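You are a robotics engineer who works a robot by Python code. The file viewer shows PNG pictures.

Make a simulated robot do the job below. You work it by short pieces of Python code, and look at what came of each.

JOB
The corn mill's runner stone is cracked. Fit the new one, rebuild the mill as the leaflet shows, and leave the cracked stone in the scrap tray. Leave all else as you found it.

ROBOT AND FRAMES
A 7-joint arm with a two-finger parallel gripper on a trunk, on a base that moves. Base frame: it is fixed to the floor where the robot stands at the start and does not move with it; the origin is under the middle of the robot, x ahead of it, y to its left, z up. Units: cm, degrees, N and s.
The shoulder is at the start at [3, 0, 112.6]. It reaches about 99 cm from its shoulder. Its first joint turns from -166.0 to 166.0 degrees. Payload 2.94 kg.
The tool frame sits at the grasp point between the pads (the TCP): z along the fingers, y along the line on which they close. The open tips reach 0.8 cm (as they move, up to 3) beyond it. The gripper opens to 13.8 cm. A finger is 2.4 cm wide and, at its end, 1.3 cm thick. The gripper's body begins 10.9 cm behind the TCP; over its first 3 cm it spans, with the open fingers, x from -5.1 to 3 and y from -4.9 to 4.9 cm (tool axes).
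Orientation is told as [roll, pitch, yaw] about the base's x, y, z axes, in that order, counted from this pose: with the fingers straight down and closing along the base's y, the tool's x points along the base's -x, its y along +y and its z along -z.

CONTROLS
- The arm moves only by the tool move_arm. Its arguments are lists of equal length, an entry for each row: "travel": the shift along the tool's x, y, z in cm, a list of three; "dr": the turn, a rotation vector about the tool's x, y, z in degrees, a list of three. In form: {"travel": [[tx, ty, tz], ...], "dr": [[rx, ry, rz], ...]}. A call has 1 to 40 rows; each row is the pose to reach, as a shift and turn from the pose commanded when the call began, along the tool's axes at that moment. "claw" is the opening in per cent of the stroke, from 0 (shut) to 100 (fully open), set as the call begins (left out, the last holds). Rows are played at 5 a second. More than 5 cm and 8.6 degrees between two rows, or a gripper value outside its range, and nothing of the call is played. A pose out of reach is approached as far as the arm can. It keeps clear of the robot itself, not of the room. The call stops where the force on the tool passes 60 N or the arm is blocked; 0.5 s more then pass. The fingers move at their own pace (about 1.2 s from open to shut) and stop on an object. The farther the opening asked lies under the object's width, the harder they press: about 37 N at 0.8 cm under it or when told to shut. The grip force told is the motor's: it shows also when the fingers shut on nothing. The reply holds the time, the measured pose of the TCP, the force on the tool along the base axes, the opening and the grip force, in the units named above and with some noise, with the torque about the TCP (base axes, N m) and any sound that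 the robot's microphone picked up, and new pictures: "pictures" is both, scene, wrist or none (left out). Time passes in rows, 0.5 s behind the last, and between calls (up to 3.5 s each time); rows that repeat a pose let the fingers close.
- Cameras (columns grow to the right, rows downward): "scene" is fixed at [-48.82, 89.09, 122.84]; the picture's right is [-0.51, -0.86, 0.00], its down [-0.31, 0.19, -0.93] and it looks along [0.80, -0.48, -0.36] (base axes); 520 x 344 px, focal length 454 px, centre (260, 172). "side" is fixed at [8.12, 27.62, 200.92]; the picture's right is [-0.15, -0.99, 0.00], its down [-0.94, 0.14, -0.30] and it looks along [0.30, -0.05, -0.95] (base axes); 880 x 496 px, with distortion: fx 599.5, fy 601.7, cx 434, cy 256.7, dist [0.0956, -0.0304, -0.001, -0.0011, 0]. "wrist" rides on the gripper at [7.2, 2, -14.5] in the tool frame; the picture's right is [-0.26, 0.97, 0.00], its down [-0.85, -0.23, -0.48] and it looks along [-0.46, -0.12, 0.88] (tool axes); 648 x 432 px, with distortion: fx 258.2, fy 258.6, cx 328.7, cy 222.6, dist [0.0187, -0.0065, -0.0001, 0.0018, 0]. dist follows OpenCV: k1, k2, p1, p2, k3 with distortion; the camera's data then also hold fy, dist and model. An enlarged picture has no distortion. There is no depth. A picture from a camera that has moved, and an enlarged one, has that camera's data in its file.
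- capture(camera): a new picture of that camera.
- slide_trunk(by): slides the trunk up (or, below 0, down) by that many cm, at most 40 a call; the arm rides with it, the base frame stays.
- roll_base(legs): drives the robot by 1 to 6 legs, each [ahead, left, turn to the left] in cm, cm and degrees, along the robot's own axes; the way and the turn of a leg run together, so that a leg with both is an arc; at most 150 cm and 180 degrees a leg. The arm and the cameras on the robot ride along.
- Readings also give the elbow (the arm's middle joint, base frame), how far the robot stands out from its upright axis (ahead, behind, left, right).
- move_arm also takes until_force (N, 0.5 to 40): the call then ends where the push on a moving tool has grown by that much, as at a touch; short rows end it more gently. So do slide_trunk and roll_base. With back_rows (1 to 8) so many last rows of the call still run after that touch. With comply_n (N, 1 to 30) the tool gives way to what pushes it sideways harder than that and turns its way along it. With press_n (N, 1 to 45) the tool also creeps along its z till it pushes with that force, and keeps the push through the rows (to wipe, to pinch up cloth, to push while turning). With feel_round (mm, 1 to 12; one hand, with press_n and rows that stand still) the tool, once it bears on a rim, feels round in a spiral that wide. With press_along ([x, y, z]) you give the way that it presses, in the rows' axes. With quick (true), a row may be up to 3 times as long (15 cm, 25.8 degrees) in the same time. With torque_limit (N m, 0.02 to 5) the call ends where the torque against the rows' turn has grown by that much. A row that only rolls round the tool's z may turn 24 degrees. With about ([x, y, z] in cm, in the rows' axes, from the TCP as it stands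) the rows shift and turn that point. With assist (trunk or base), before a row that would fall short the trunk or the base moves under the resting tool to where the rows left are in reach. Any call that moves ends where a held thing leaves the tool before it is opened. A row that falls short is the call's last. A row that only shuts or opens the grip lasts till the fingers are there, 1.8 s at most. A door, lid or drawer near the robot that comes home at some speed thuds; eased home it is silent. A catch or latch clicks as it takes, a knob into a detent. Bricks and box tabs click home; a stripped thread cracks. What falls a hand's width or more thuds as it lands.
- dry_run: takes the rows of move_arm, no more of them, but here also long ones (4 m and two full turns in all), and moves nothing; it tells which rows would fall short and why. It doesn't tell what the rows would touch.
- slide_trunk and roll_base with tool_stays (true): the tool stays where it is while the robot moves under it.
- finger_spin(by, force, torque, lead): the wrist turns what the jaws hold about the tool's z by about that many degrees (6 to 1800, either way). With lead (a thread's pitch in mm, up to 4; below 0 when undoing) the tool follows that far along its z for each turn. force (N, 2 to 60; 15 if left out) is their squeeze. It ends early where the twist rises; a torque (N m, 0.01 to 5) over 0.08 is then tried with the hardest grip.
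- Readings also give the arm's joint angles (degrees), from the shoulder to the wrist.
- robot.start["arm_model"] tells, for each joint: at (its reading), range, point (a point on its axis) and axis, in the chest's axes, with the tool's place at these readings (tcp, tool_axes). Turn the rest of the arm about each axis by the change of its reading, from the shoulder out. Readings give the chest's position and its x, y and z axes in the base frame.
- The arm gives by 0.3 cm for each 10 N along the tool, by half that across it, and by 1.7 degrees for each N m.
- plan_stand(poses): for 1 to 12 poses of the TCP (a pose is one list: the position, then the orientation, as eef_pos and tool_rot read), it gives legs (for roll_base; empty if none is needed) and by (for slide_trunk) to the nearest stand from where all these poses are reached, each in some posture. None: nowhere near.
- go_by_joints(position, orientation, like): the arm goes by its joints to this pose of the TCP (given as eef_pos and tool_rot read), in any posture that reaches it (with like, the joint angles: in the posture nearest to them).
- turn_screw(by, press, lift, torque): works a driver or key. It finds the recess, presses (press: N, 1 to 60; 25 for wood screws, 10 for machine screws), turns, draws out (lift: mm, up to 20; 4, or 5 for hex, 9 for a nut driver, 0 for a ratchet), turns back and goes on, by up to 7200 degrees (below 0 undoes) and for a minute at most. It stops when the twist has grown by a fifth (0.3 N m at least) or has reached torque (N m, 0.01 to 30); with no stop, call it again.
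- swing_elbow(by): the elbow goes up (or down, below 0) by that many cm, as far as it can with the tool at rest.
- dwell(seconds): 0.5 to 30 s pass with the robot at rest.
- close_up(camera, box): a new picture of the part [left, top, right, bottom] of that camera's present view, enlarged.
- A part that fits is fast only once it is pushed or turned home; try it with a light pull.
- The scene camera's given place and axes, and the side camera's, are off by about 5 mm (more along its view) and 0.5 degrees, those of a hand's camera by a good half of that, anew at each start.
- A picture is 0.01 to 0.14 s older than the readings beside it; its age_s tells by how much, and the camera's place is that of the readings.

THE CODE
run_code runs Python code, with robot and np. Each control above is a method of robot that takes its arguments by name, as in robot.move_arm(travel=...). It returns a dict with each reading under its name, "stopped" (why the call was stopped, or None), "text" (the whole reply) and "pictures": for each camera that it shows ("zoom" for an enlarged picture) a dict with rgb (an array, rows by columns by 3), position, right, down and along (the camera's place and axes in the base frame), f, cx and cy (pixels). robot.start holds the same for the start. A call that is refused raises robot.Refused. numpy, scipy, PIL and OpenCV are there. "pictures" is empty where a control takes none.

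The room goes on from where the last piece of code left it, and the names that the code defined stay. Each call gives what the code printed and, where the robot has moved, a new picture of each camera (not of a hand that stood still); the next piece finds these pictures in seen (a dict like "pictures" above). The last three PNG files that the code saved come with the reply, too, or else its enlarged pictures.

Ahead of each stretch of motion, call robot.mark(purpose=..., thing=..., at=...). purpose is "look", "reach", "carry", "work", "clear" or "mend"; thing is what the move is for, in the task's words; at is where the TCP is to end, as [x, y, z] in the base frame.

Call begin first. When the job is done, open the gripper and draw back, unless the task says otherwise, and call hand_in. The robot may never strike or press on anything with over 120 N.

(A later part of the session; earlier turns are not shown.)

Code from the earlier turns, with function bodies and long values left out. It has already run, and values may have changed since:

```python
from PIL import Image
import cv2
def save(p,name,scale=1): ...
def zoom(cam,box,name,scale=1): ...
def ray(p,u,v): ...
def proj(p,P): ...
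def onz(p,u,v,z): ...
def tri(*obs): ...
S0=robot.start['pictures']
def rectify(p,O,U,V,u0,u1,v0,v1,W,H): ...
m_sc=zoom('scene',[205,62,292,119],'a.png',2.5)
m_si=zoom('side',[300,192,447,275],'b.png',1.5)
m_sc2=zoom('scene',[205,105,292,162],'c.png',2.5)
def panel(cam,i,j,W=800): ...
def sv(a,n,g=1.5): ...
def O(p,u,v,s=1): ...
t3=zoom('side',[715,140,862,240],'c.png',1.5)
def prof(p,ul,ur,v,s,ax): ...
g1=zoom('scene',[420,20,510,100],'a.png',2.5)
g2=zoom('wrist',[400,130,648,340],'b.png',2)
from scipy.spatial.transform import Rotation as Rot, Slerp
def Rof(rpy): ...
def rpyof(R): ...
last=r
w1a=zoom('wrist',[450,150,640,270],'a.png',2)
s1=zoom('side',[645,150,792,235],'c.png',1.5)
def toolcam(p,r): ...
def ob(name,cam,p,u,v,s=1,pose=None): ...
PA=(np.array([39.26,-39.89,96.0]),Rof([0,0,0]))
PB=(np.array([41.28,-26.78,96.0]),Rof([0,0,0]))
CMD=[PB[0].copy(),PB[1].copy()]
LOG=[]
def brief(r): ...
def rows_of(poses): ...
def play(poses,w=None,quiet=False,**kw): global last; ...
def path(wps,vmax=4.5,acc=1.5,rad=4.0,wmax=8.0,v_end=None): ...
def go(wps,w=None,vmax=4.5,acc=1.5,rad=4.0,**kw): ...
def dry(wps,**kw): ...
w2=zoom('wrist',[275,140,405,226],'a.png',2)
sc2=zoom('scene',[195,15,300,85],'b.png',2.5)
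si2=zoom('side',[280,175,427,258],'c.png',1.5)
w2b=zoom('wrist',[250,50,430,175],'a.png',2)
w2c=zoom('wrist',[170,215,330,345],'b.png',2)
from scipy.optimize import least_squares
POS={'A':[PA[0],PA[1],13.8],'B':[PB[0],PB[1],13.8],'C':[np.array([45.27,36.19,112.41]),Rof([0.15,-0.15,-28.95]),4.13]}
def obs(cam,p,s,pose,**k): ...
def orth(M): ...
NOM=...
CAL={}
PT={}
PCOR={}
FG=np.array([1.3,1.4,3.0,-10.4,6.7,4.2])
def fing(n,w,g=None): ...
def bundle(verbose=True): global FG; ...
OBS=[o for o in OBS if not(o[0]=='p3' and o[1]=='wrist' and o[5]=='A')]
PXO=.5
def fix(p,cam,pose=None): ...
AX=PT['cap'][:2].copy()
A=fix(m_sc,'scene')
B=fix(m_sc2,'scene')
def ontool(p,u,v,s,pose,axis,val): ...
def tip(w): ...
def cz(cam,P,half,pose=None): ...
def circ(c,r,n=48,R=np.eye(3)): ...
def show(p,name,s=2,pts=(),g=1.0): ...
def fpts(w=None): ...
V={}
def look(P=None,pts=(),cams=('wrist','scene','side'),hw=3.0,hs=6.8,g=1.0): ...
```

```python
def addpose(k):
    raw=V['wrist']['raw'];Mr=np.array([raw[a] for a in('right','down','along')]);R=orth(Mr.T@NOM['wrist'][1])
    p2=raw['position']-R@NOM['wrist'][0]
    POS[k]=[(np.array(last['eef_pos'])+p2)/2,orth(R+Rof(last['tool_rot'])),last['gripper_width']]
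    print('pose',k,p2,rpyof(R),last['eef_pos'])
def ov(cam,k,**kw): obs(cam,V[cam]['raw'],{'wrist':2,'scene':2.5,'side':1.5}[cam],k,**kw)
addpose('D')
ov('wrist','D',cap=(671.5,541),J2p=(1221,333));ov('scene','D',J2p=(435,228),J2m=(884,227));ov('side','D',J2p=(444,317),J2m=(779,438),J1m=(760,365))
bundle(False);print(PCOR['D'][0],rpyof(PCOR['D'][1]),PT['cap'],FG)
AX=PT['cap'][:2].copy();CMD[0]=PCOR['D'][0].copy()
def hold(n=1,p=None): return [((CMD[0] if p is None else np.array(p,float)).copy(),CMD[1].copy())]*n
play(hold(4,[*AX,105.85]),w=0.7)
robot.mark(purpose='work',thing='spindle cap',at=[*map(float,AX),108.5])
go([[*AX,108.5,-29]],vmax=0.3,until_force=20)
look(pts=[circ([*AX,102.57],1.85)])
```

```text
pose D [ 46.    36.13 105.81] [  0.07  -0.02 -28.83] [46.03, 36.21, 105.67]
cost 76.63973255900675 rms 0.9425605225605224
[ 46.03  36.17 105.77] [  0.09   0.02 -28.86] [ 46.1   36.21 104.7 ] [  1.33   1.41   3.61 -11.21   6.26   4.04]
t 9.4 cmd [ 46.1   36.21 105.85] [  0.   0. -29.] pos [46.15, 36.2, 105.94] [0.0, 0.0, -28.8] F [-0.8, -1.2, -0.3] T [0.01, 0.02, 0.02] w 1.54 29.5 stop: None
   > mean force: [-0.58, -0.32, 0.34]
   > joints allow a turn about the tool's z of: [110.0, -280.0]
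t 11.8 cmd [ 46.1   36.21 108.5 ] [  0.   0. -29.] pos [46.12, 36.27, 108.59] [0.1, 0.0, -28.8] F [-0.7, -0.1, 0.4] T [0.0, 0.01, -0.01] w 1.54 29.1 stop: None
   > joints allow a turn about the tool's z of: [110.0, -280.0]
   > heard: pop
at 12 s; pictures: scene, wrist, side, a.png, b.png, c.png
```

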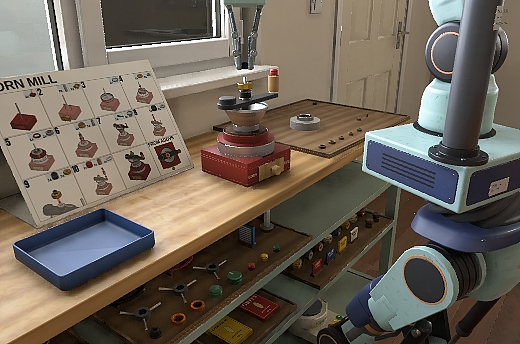

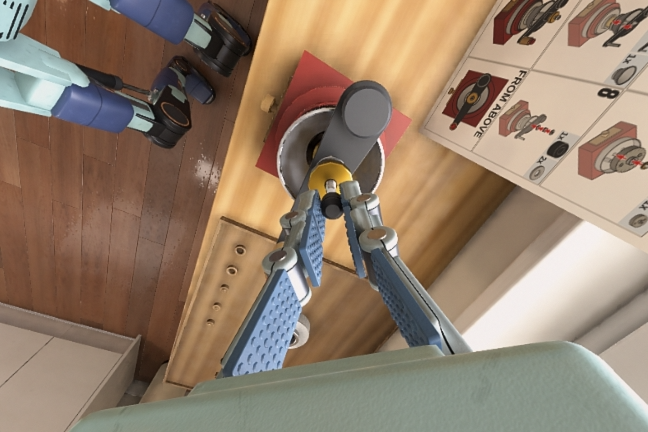

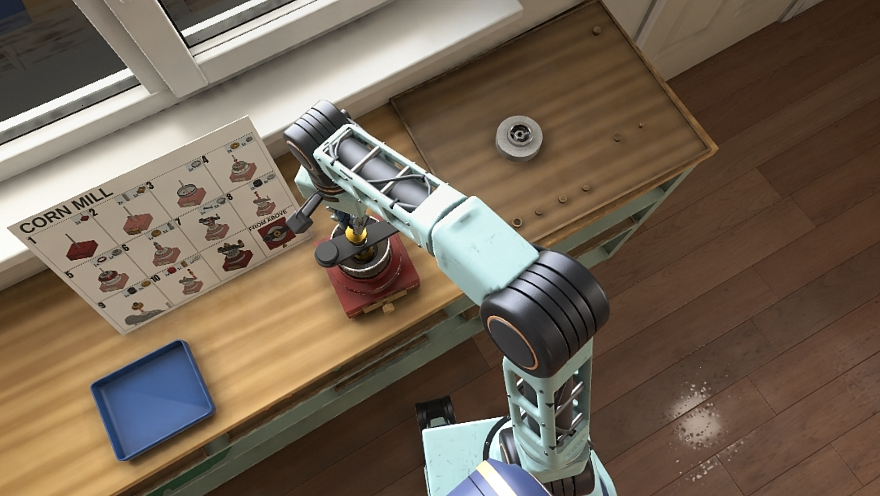

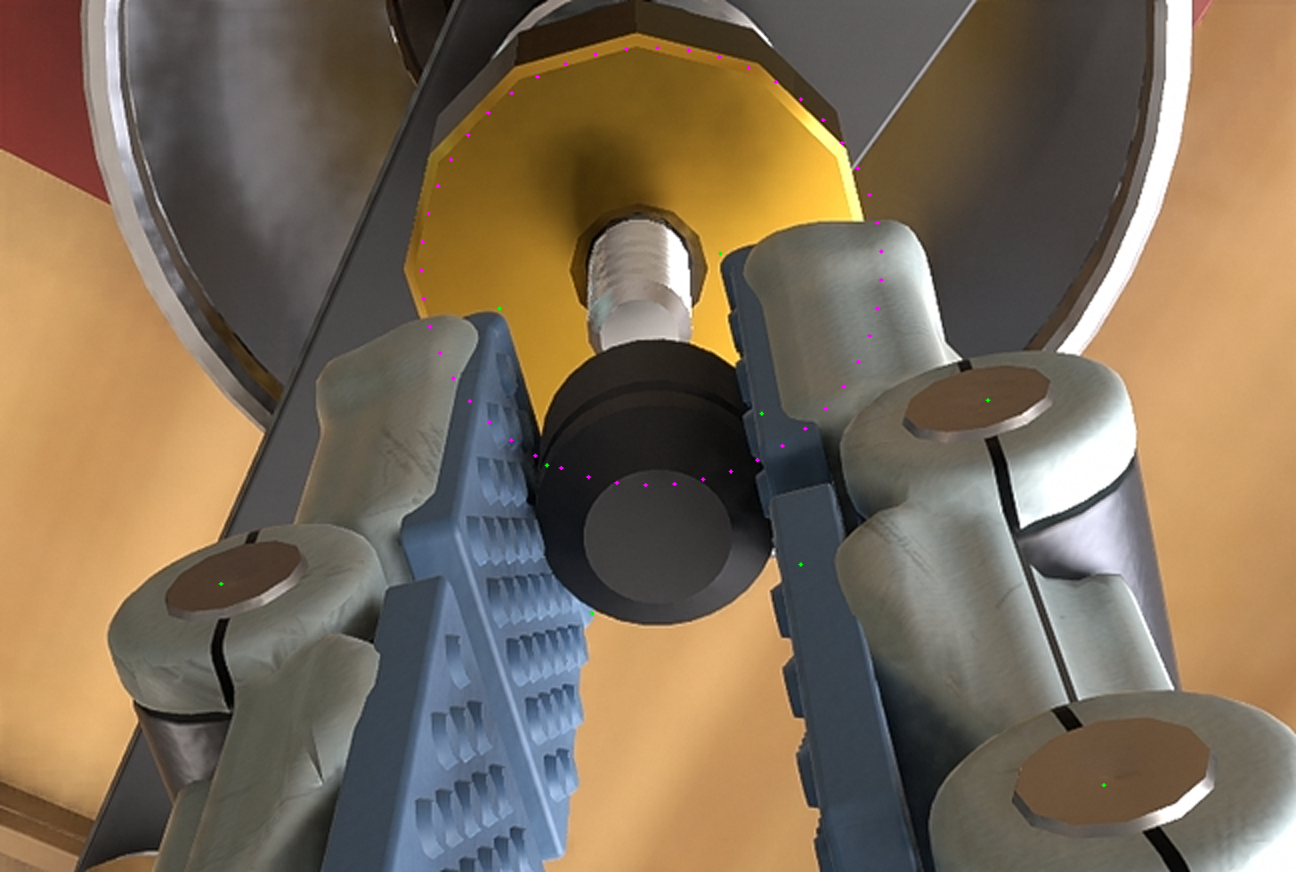

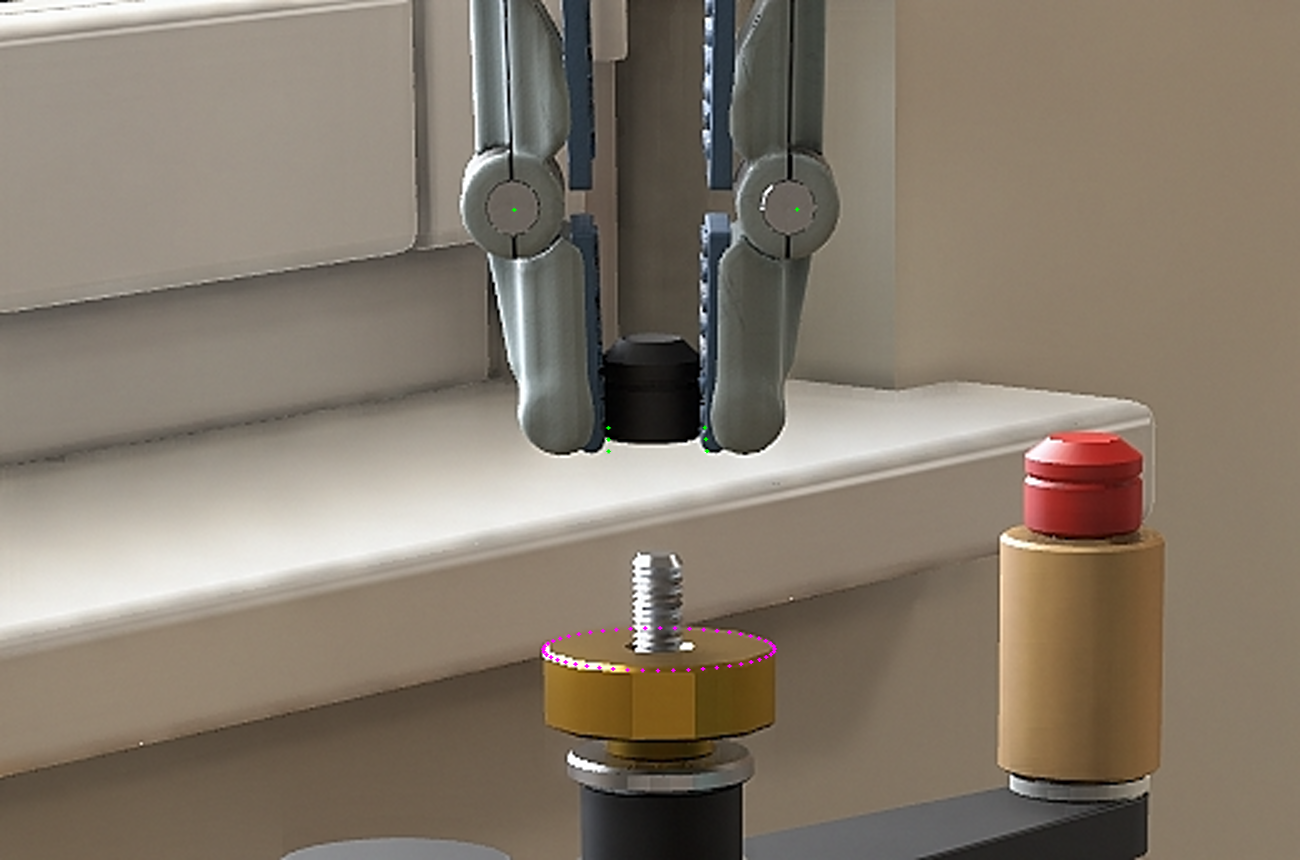

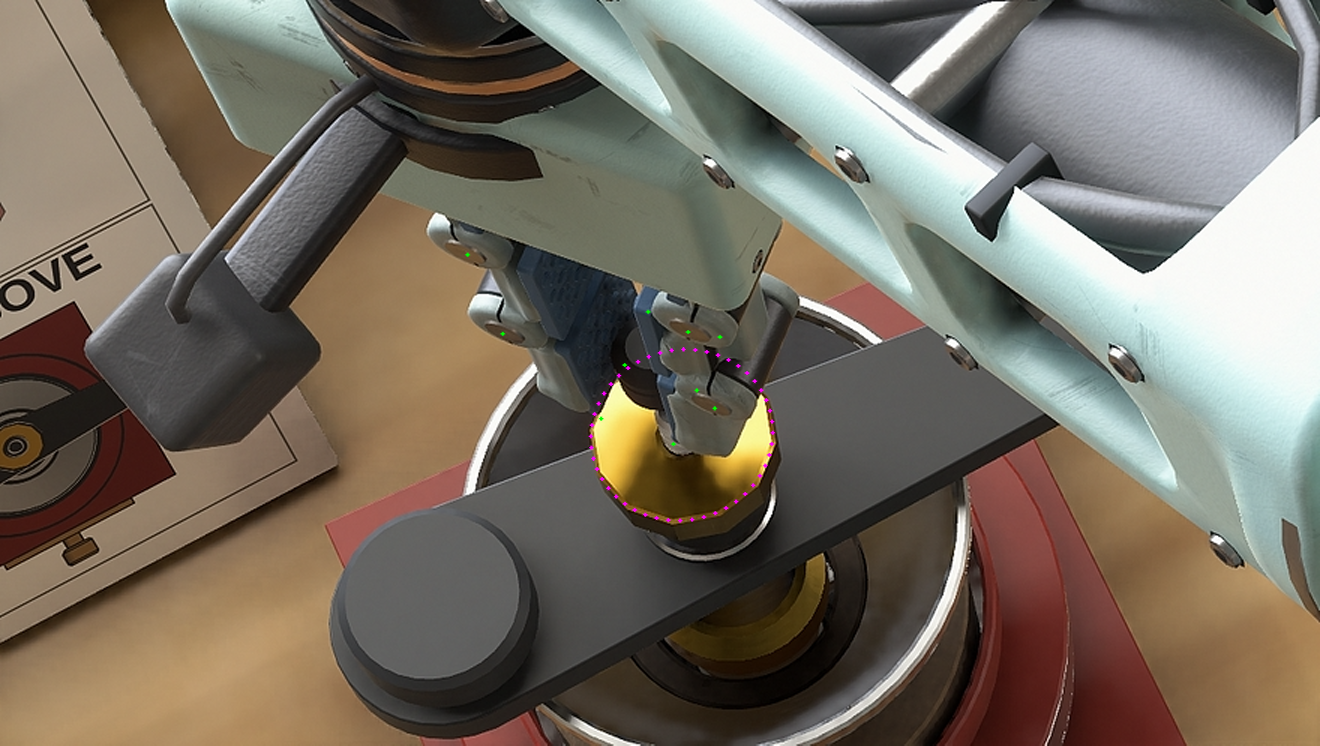

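```python
from scipy.ndimage import map_coordinates,gaussian_filter
from scipy.optimize import minimize
def fitc(p,c,r,rng=0.25,dr=0.04,extra=(),sig=1.2,pr=True):
    """fit level circle(s) (x,y,r) at the given height to edges; extra: (dz,r) concentric circles"""
    im=p['rgb'].astype(float);gx=np.stack([gaussian_filter(im[...,k],sig,order=(0,1)) for k in range(3)]);gy=np.stack([gaussian_filter(im[...,k],sig,order=(1,0)) for k in range(3)])
    c=np.array(c,float);q0={k:v for k,v in p.items() if k not in('dist',)}
    def sc(x):
        s=0
        for dz,rr in[(0,r)]+list(extra):
            q=proj(q0,circ(c+[x[0],x[1],dz],rr+x[2],120));t=np.roll(q,-1,0)-np.roll(q,1,0);t/=np.linalg.norm(t,axis=1)[:,None]
            co=[q[:,1],q[:,0]]
            X=np.array([map_coordinates(gx[k],co,order=1) for k in range(3)]);Y=np.array([map_coordinates(gy[k],co,order=1) for k in range(3)])
            gn=np.linalg.norm(X*t[:,1]-Y*t[:,0],axis=0);gt=np.linalg.norm(X*t[:,0]+Y*t[:,1],axis=0)
            s+=np.sqrt(np.maximum(gn-2*gt,0)).mean()
        return -s+max(0,abs(x[2])-dr)*100
    st=1.6*((c-p['position'])@p['along'])/p['f'];G=np.arange(-rng,rng+1e-6,max(st,rng/12))
    cand=sorted([(sc((a,b,0)),a,b) for a in G for b in G])[:3]
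    s=min((minimize(sc,[a,b,0],method='Nelder-Mead',options=dict(initial_simplex=np.array([a,b,0])+np.r_[np.zeros((1,3)),np.eye(3)*st],xatol=1e-3,fatol=1e-3)) for _,a,b in cand),key=lambda s:s.fun)
    C=c+[s.x[0],s.x[1],0]
    if pr: print('fit',C,'d',s.x[:2],'r %.3f score %.2f'%(r+s.x[2],-s.fun))
    return C
S=V['scene']
print(prof(S,631,684,562,2.5,AX),prof(S,638,678,554,2.5,AX),prof(S,604,700,437,2.5,AX))
zz=np.arange(102.65,103.9,0.005);sig=0
for dy in(-.3,-.2,-.1,0,.1,.2,.3):
    q=proj(S,np.c_[np.tile(AX+dy*np.array([.485,.875]),(len(zz),1)),zz]);a=map_coordinates(S['rgb'].astype(float).mean(2),[q[:,1],q[:,0]],order=3);a=(a-a.mean())*np.hanning(len(a))
    pit=np.arange(.08,.4,.002);sig=sig+np.abs(np.exp(2j*np.pi*zz[None]/pit[:,None])@a)
print('pitch',pit[sig.argmax()])
print('cap in hand',ontool(V['wrist'],657.5,536.5,2,CMD,2,1.15))
robot.mark(purpose='carry',thing='spindle cap',at=[55,10.8,83.6])
go([[*AX,112,-29],[52.5,18,110.5,-29],[55,10.8,98,-29],[55,10.8,84.3,-29]],rad=5)
look(pts=[circ(PT['cup1'],1.0)],cams=('wrist','scene'))
```

```text
('dia 0.84', array([ 46.1 ,  36.21, 103.94])) ('dia 0.64', array([ 46.1 ,  36.2 , 104.07])) ('dia 1.52', array([ 46.14,  36.27, 105.91]))
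pitch 0.12800000000000006
cap in hand [-0.05  0.01  1.15]
t 15.9 cmd [55.  10.8 84.3] [  0.   0. -29.] pos [54.96, 10.79, 84.43] [0.1, 0.0, -28.8] F [-0.2, 0.1, -0.7] T [0.02, 0.02, 0.01] w 1.54 29.9 stop: None
   > joints allow a turn about the tool's z of: [190.0, -250.0]
at 16 s; pictures: scene, wrist, side, a.png, b.png
```

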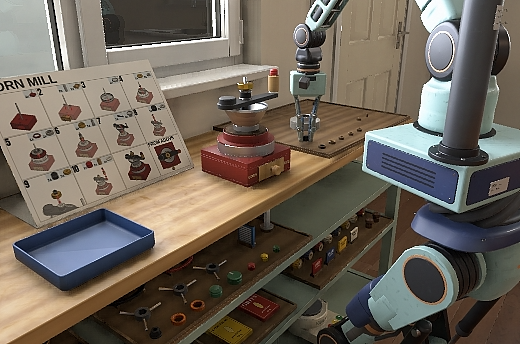

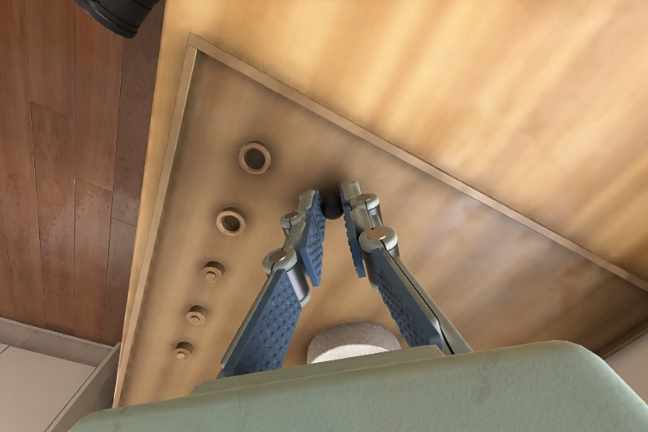

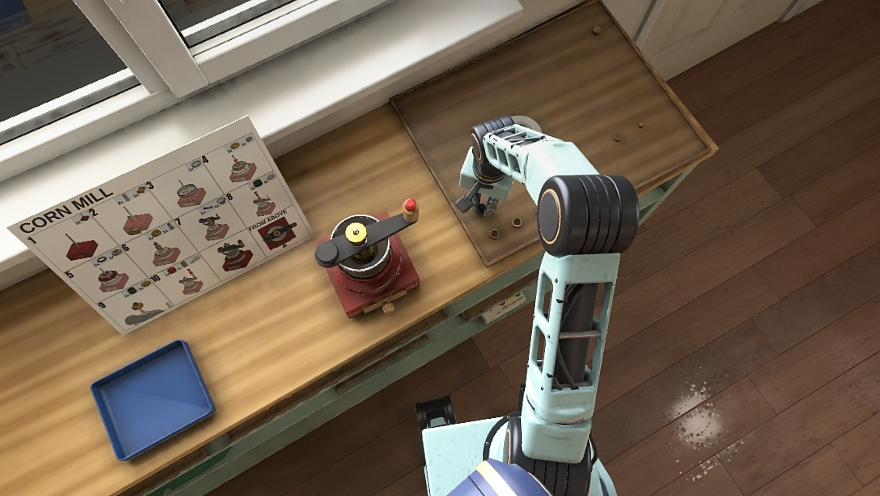

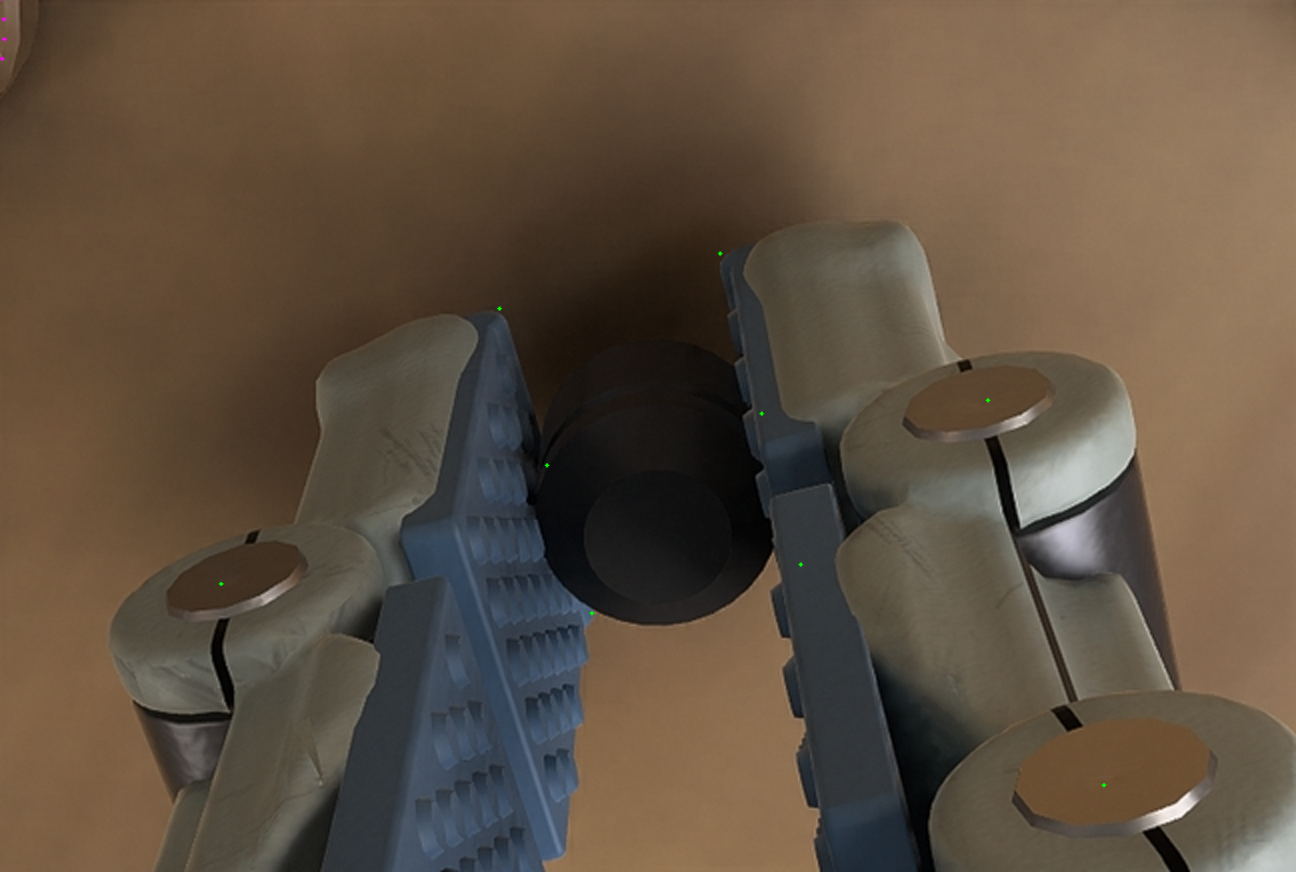

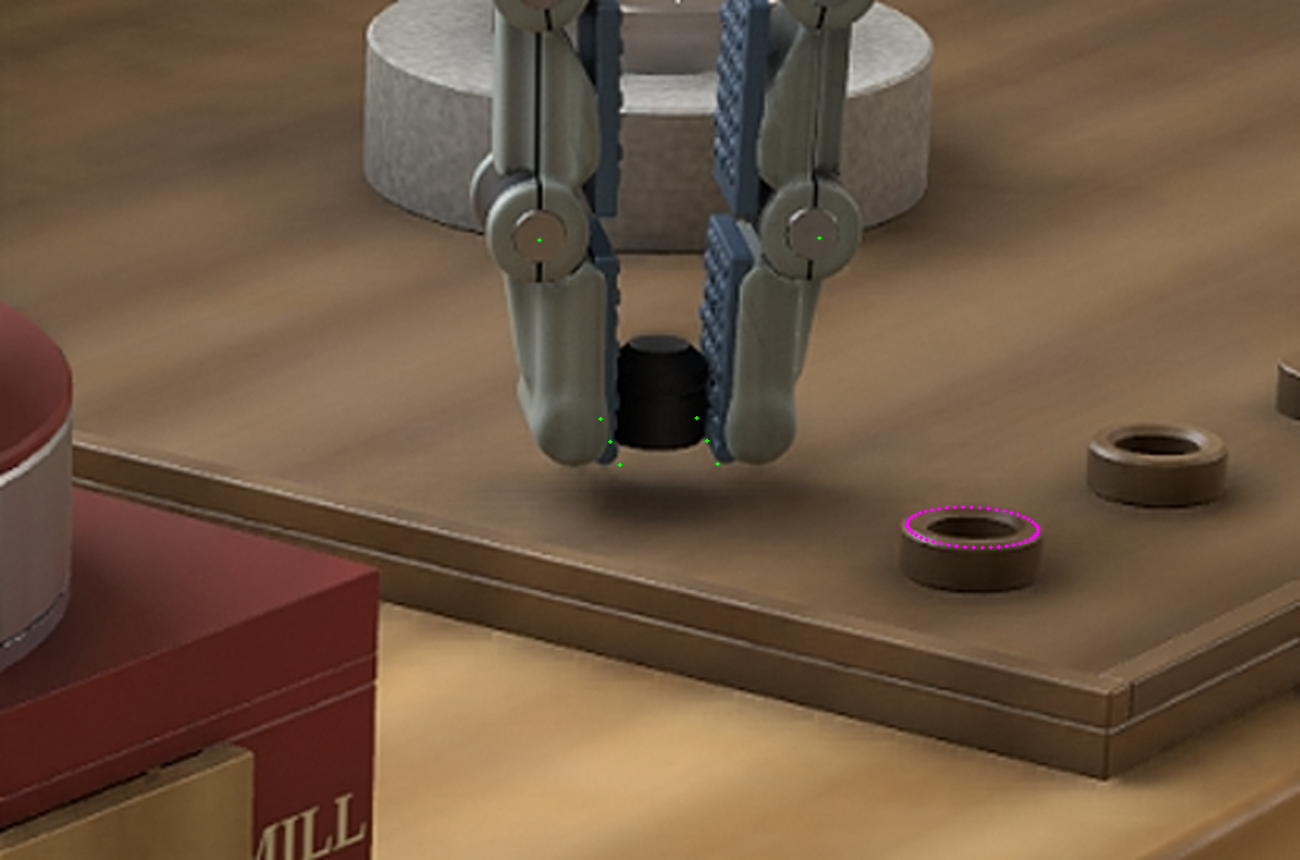

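```python
addpose('E')
ov('scene','E',J2p=(540,234),J2m=(814,232))
OBS=OBS[:-2]; POS['E'][2]=1.42
ov('scene','E',J2p=(540,234),J2m=(814,232));ov('wrist','E',J2p=(977,399),J2m=(234,577),J1p=(1113,778))
wE1=zoom('wrist',[190,130,300,245],'a.png',2);wE2=zoom('wrist',[150,255,250,365],'b.png',2)
go([[55,10.8,83.2,-29]],vmax=0.12,until_force=3)
V['scene']=cz('scene',[55,10.8,82],6.8);show(V['scene'],'c.png',2.5,[fpts()])
```

```text
pose E [55.1  10.69 84.49] [  0.03   0.08 -28.8 ] [54.96, 10.79, 84.43]
t 18.1 cmd [54.99 10.85 83.64] [  0.1   0.  -28.8] pos [54.99, 10.85, 83.64] [0.1, 0.0, -28.8] F [-0.6, -0.1, -0.5] T [0.03, 0.0, -0.02] w 1.54 30.0 stop: stopped in row 9: the force on the tool changed by as much as was asked; the commanded pose now lies on the row's line, as far along as the tool got
   > joints allow a turn about the tool's z of: [190.0, -250.0]
   > stopped in row 9: the force on the tool changed by as much as was asked; the commanded pose now lies on the row's line, as far along as the tool got
at 18 s; pictures: scene, wrist, side, a.png, b.png, c.png
```

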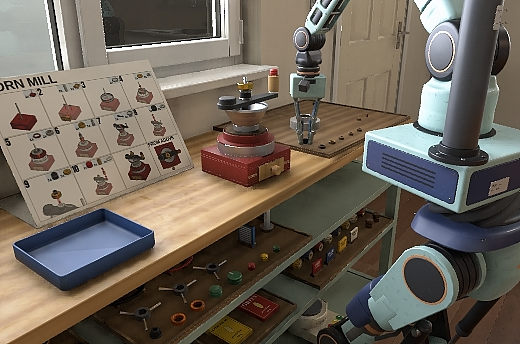

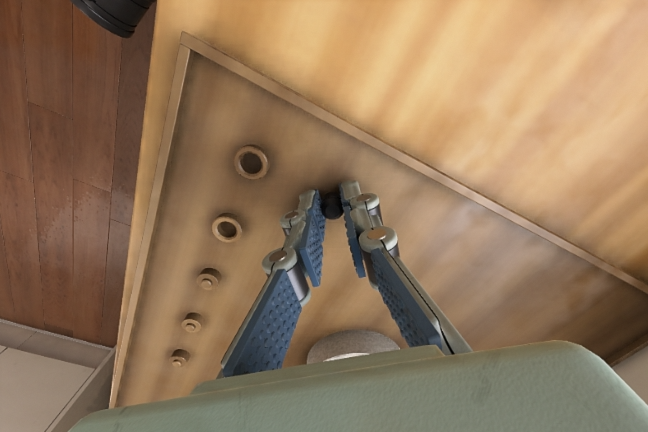

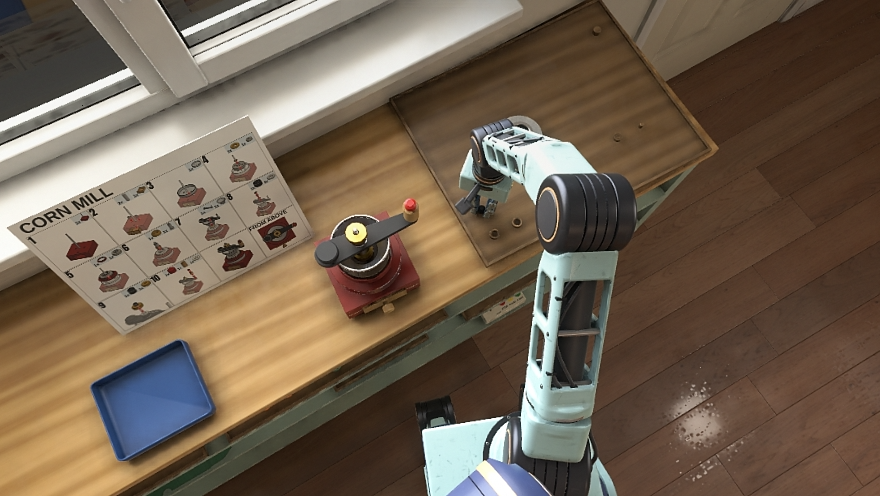

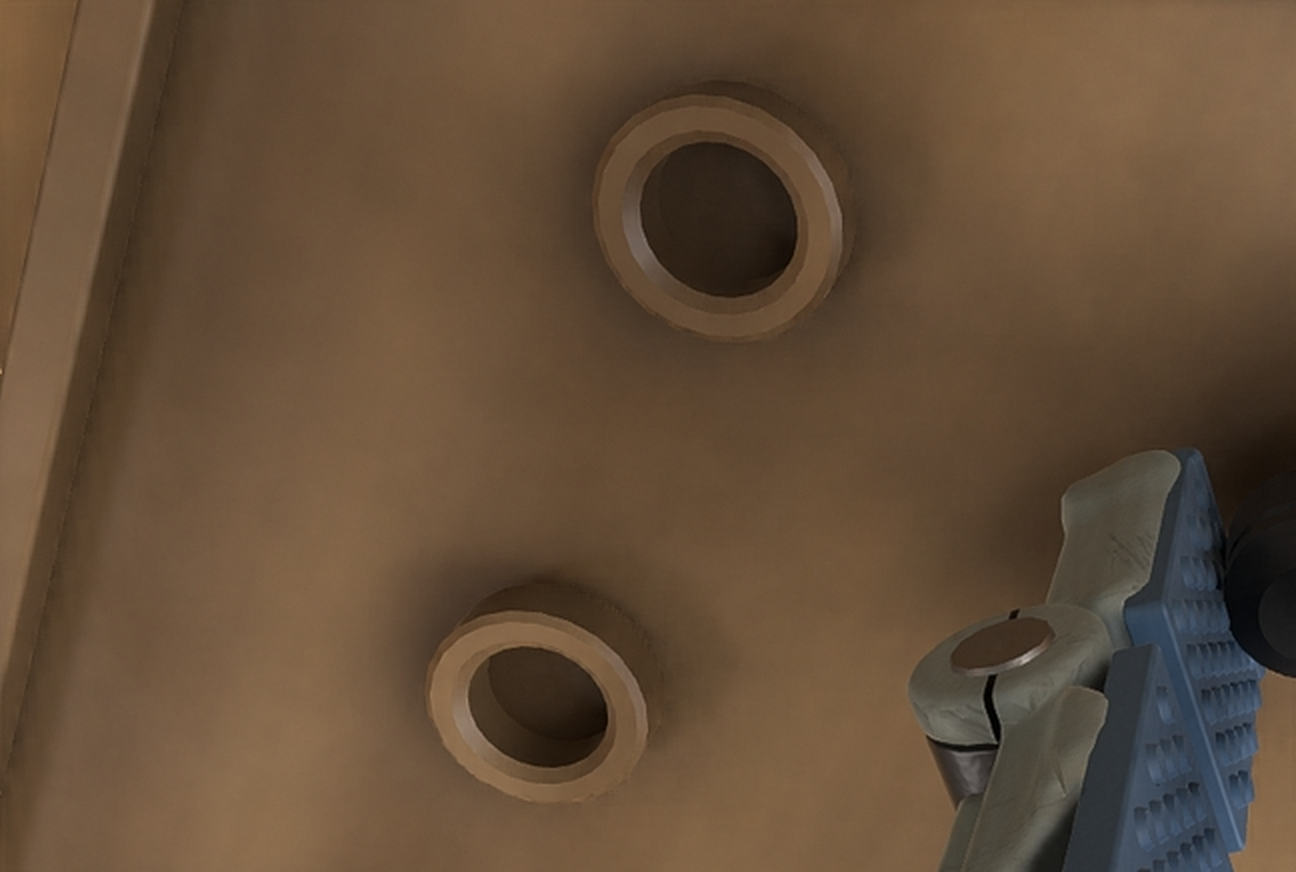

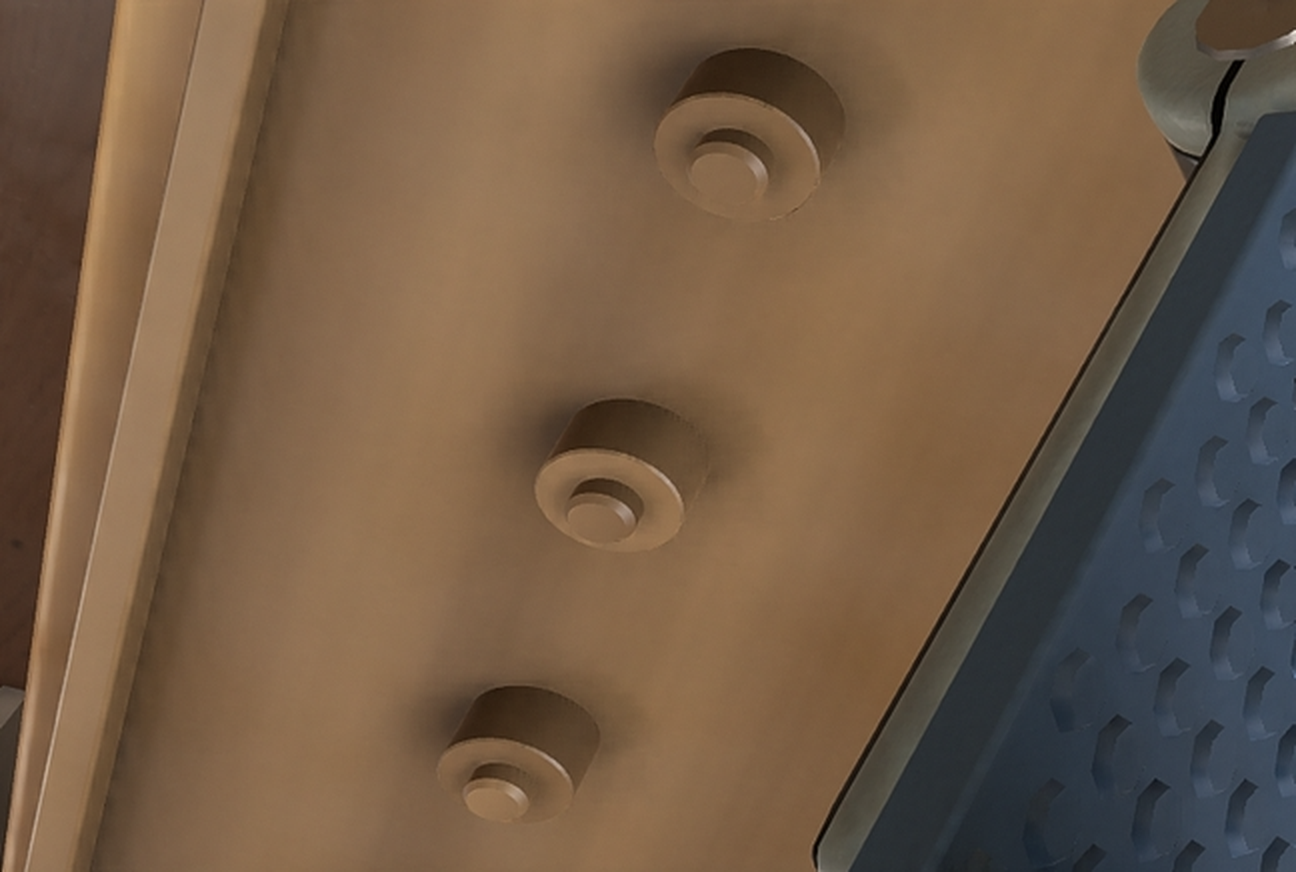

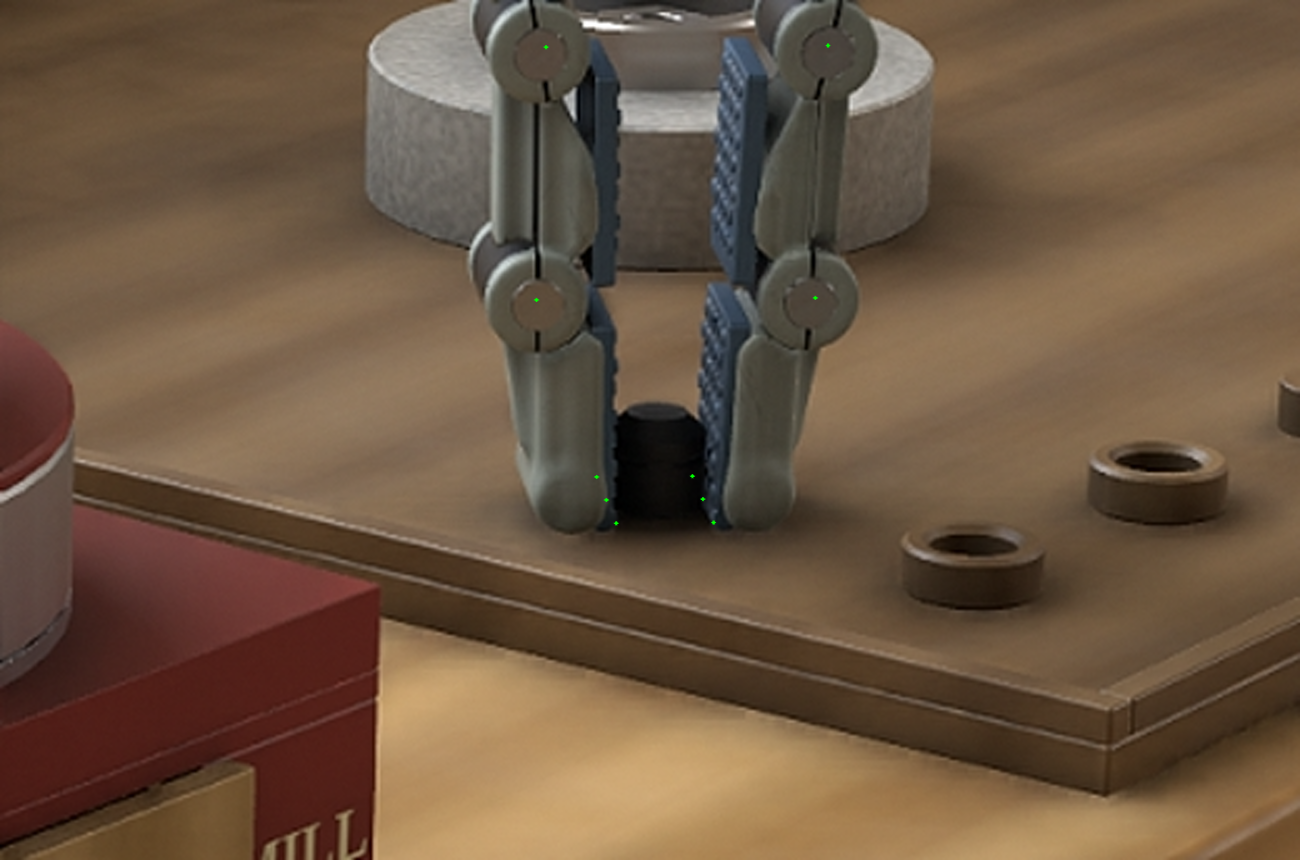

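```python
obs('wrist',wE1,2,'E',cup1=(716,222),cup2=(536,709));obs('wrist',wE2,2,'E',p1=(724,179),p2=(598,521),p3=(492,802))
bundle(False);print(PCOR['E'][0],rpyof(PCOR['E'][1]),FG,[PT[k] for k in('cap','p1','p2','p3','stone')])
def play(poses,w=None,quiet=False,**kw):
    global last
    tr,dr=rows_of(poses)
    if w is not None: kw['claw']=float(np.clip(w/13.8*100,0,100))
    r=robot.move_arm(travel=tr,dr=dr,**kw); last=r
    m=np.array(r['eef_pos']);Rm=Rof(r['tool_rot'])
    if r['stopped'] and "on the row's line" in r['stopped']:
        Q=[tuple(CMD)]+list(poses);best=None
        for (a,Ra),(b,Rb) in zip(Q,Q[1:]):
            rv=Rot.from_matrix(Ra.T@Rb).as_rotvec()
            for t in np.linspace(0,1,41):
                p=a+(b-a)*t;R=Ra@Rot.from_rotvec(rv*t).as_matrix();e=np.sum((p-m)**2)+(5*Rot.from_matrix(R.T@Rm).magnitude())**2
                if best is None or e<best[0]: best=(e,p,R)
        CMD[0],CMD[1]=best[1:]
    elif r['stopped'] or any(k in kw for k in('press_n','comply_n')): CMD[0],CMD[1]=m,Rm
    else: CMD[0]=poses[-1][0].copy();CMD[1]=poses[-1][1].copy()
    LOG.append((CMD[0].copy(),CMD[1].copy(),{k:v for k,v in r.items() if k!='pictures'}))
    if not quiet: brief(r)
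    return r
CMD[0]=np.array([55,10.8,83.58]);CMD[1]=Rof([0,0,-29])
AX=PT['cap'][:2].copy()
robot.mark(purpose='clear',thing='spindle cap',at=[55,10.8,83.75])
play(hold(2,[55,10.8,83.72]),w=2.6)
look(cams=('wrist',),g=1.6,pts=[circ([55,10.8,82.35],.47)])
CAP=fitc(V['wrist'],[55,10.8,82.35],.47)
```

```text
cost 90.85573665541921 rms 1.018369866149884
[55.05 10.79 84.44] [  0.07   0.03 -28.84] [  1.37   1.42   3.41 -11.58   6.68   4.04] [array([ 46.05,  36.21, 104.67]), array([52.91, -1.33, 81.86]), array([54.83, -6.79, 81.85]), array([ 56.74, -12.23,  81.86]), array([69.94, -0.05, 84.56])]
t 18.6 cmd [55.   10.8  83.72] [  0.   0. -29.] pos [54.93, 10.79, 83.71] [0.1, 0.0, -28.8] F [-0.5, -0.6, -0.9] T [-0.02, -0.01, 0.02] w 2.6 0.1 stop: None
   > joints allow a turn about the tool's z of: [190.0, -250.0]
fit [55.06 10.91 82.35] d [0.06 0.11] r 0.478 score 1.34
at 19 s; pictures: scene, wrist, side, a.png
```

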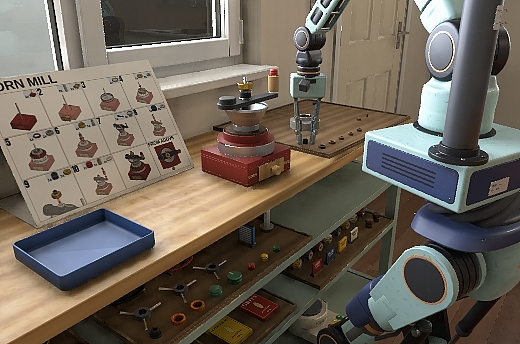

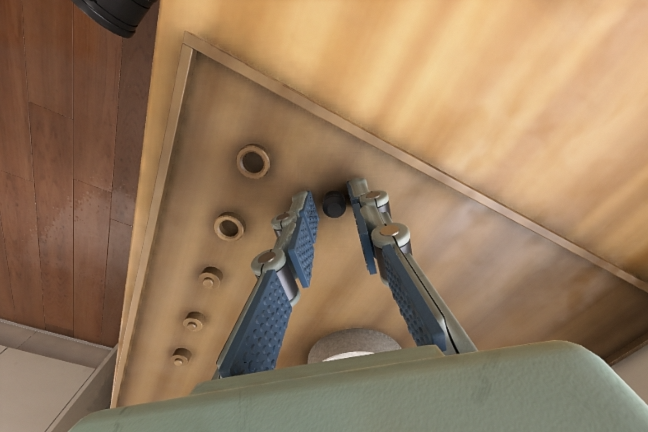

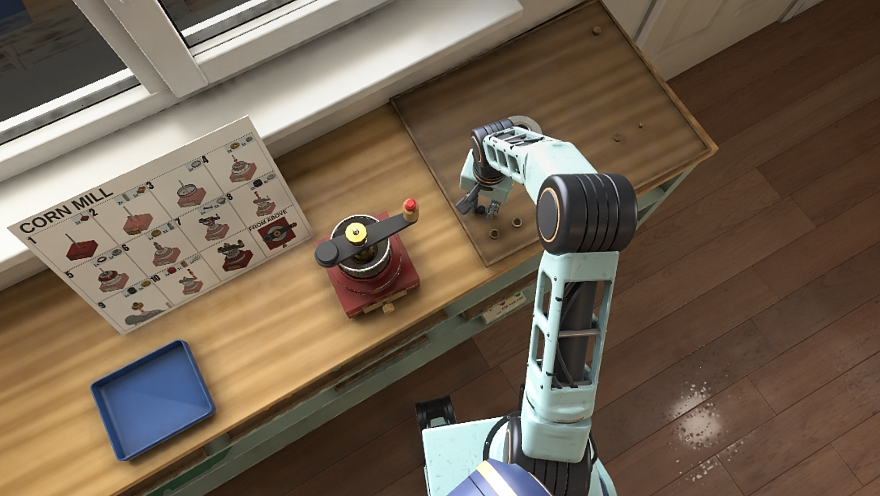

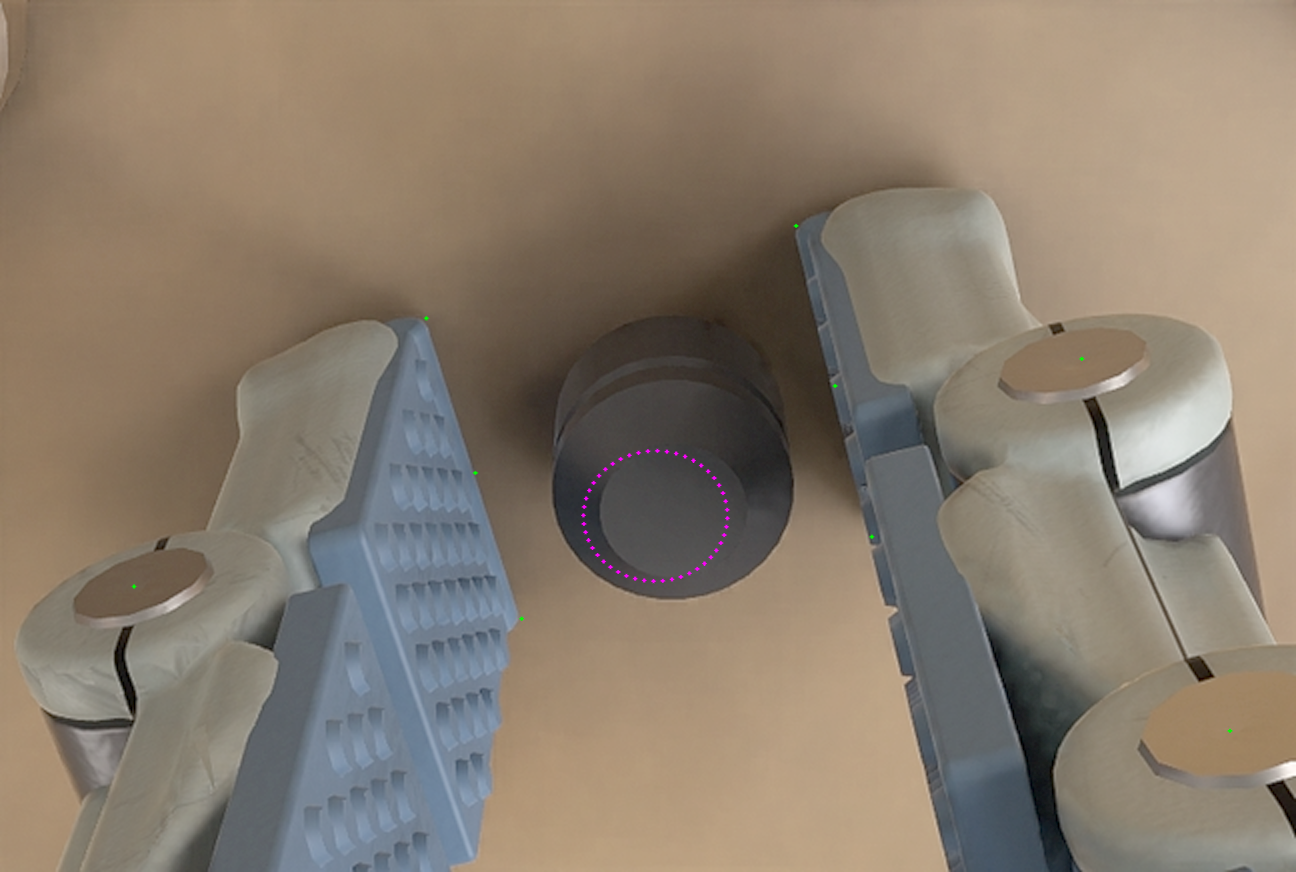

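```python
print([round(tip(w),2) for w in(1.5,2.6,3,3.6,4.5,5.6,7,10.8,12.5)])
robot.mark(purpose='reach',thing='thumb nut',at=[*map(float,AX),104.2])
go([[55,10.8,98,-29],[52.5,18,110.5,-29],[*AX,112,-29],[*AX,104.2,-29,1.8]],w=5.0,rad=5)
look(pts=[circ([*AX,104.0],.32)],cams=('wrist','scene'))
fitc(V['wrist'],[*AX,104.0],.3);fitc(V['wrist'],[*AX,102.5],1.83)
```

```text
[np.float64(2.78), np.float64(2.87), np.float64(2.88), np.float64(2.9), np.float64(2.9), np.float64(2.85), np.float64(2.73), np.float64(1.97), np.float64(1.37)]
t 23.1 cmd [ 46.05  36.21 104.2 ] [  0.   0. -29.] pos [45.92, 36.25, 104.4] [0.0, 0.0, -28.8] F [0.0, 0.6, 0.2] T [-0.01, 0.03, 0.0] w 5.0 0.0 stop: None
   > joints allow a turn about the tool's z of: [110.0, -280.0]
fit [ 45.99  36.21 104.  ] d [-0.06  0.  ] r 0.297 score 6.32
fit [ 45.96  36.24 102.5 ] d [-0.09  0.03] r 1.828 score 3.78
at 23 s; pictures: scene, wrist, side, a.png, b.png
```

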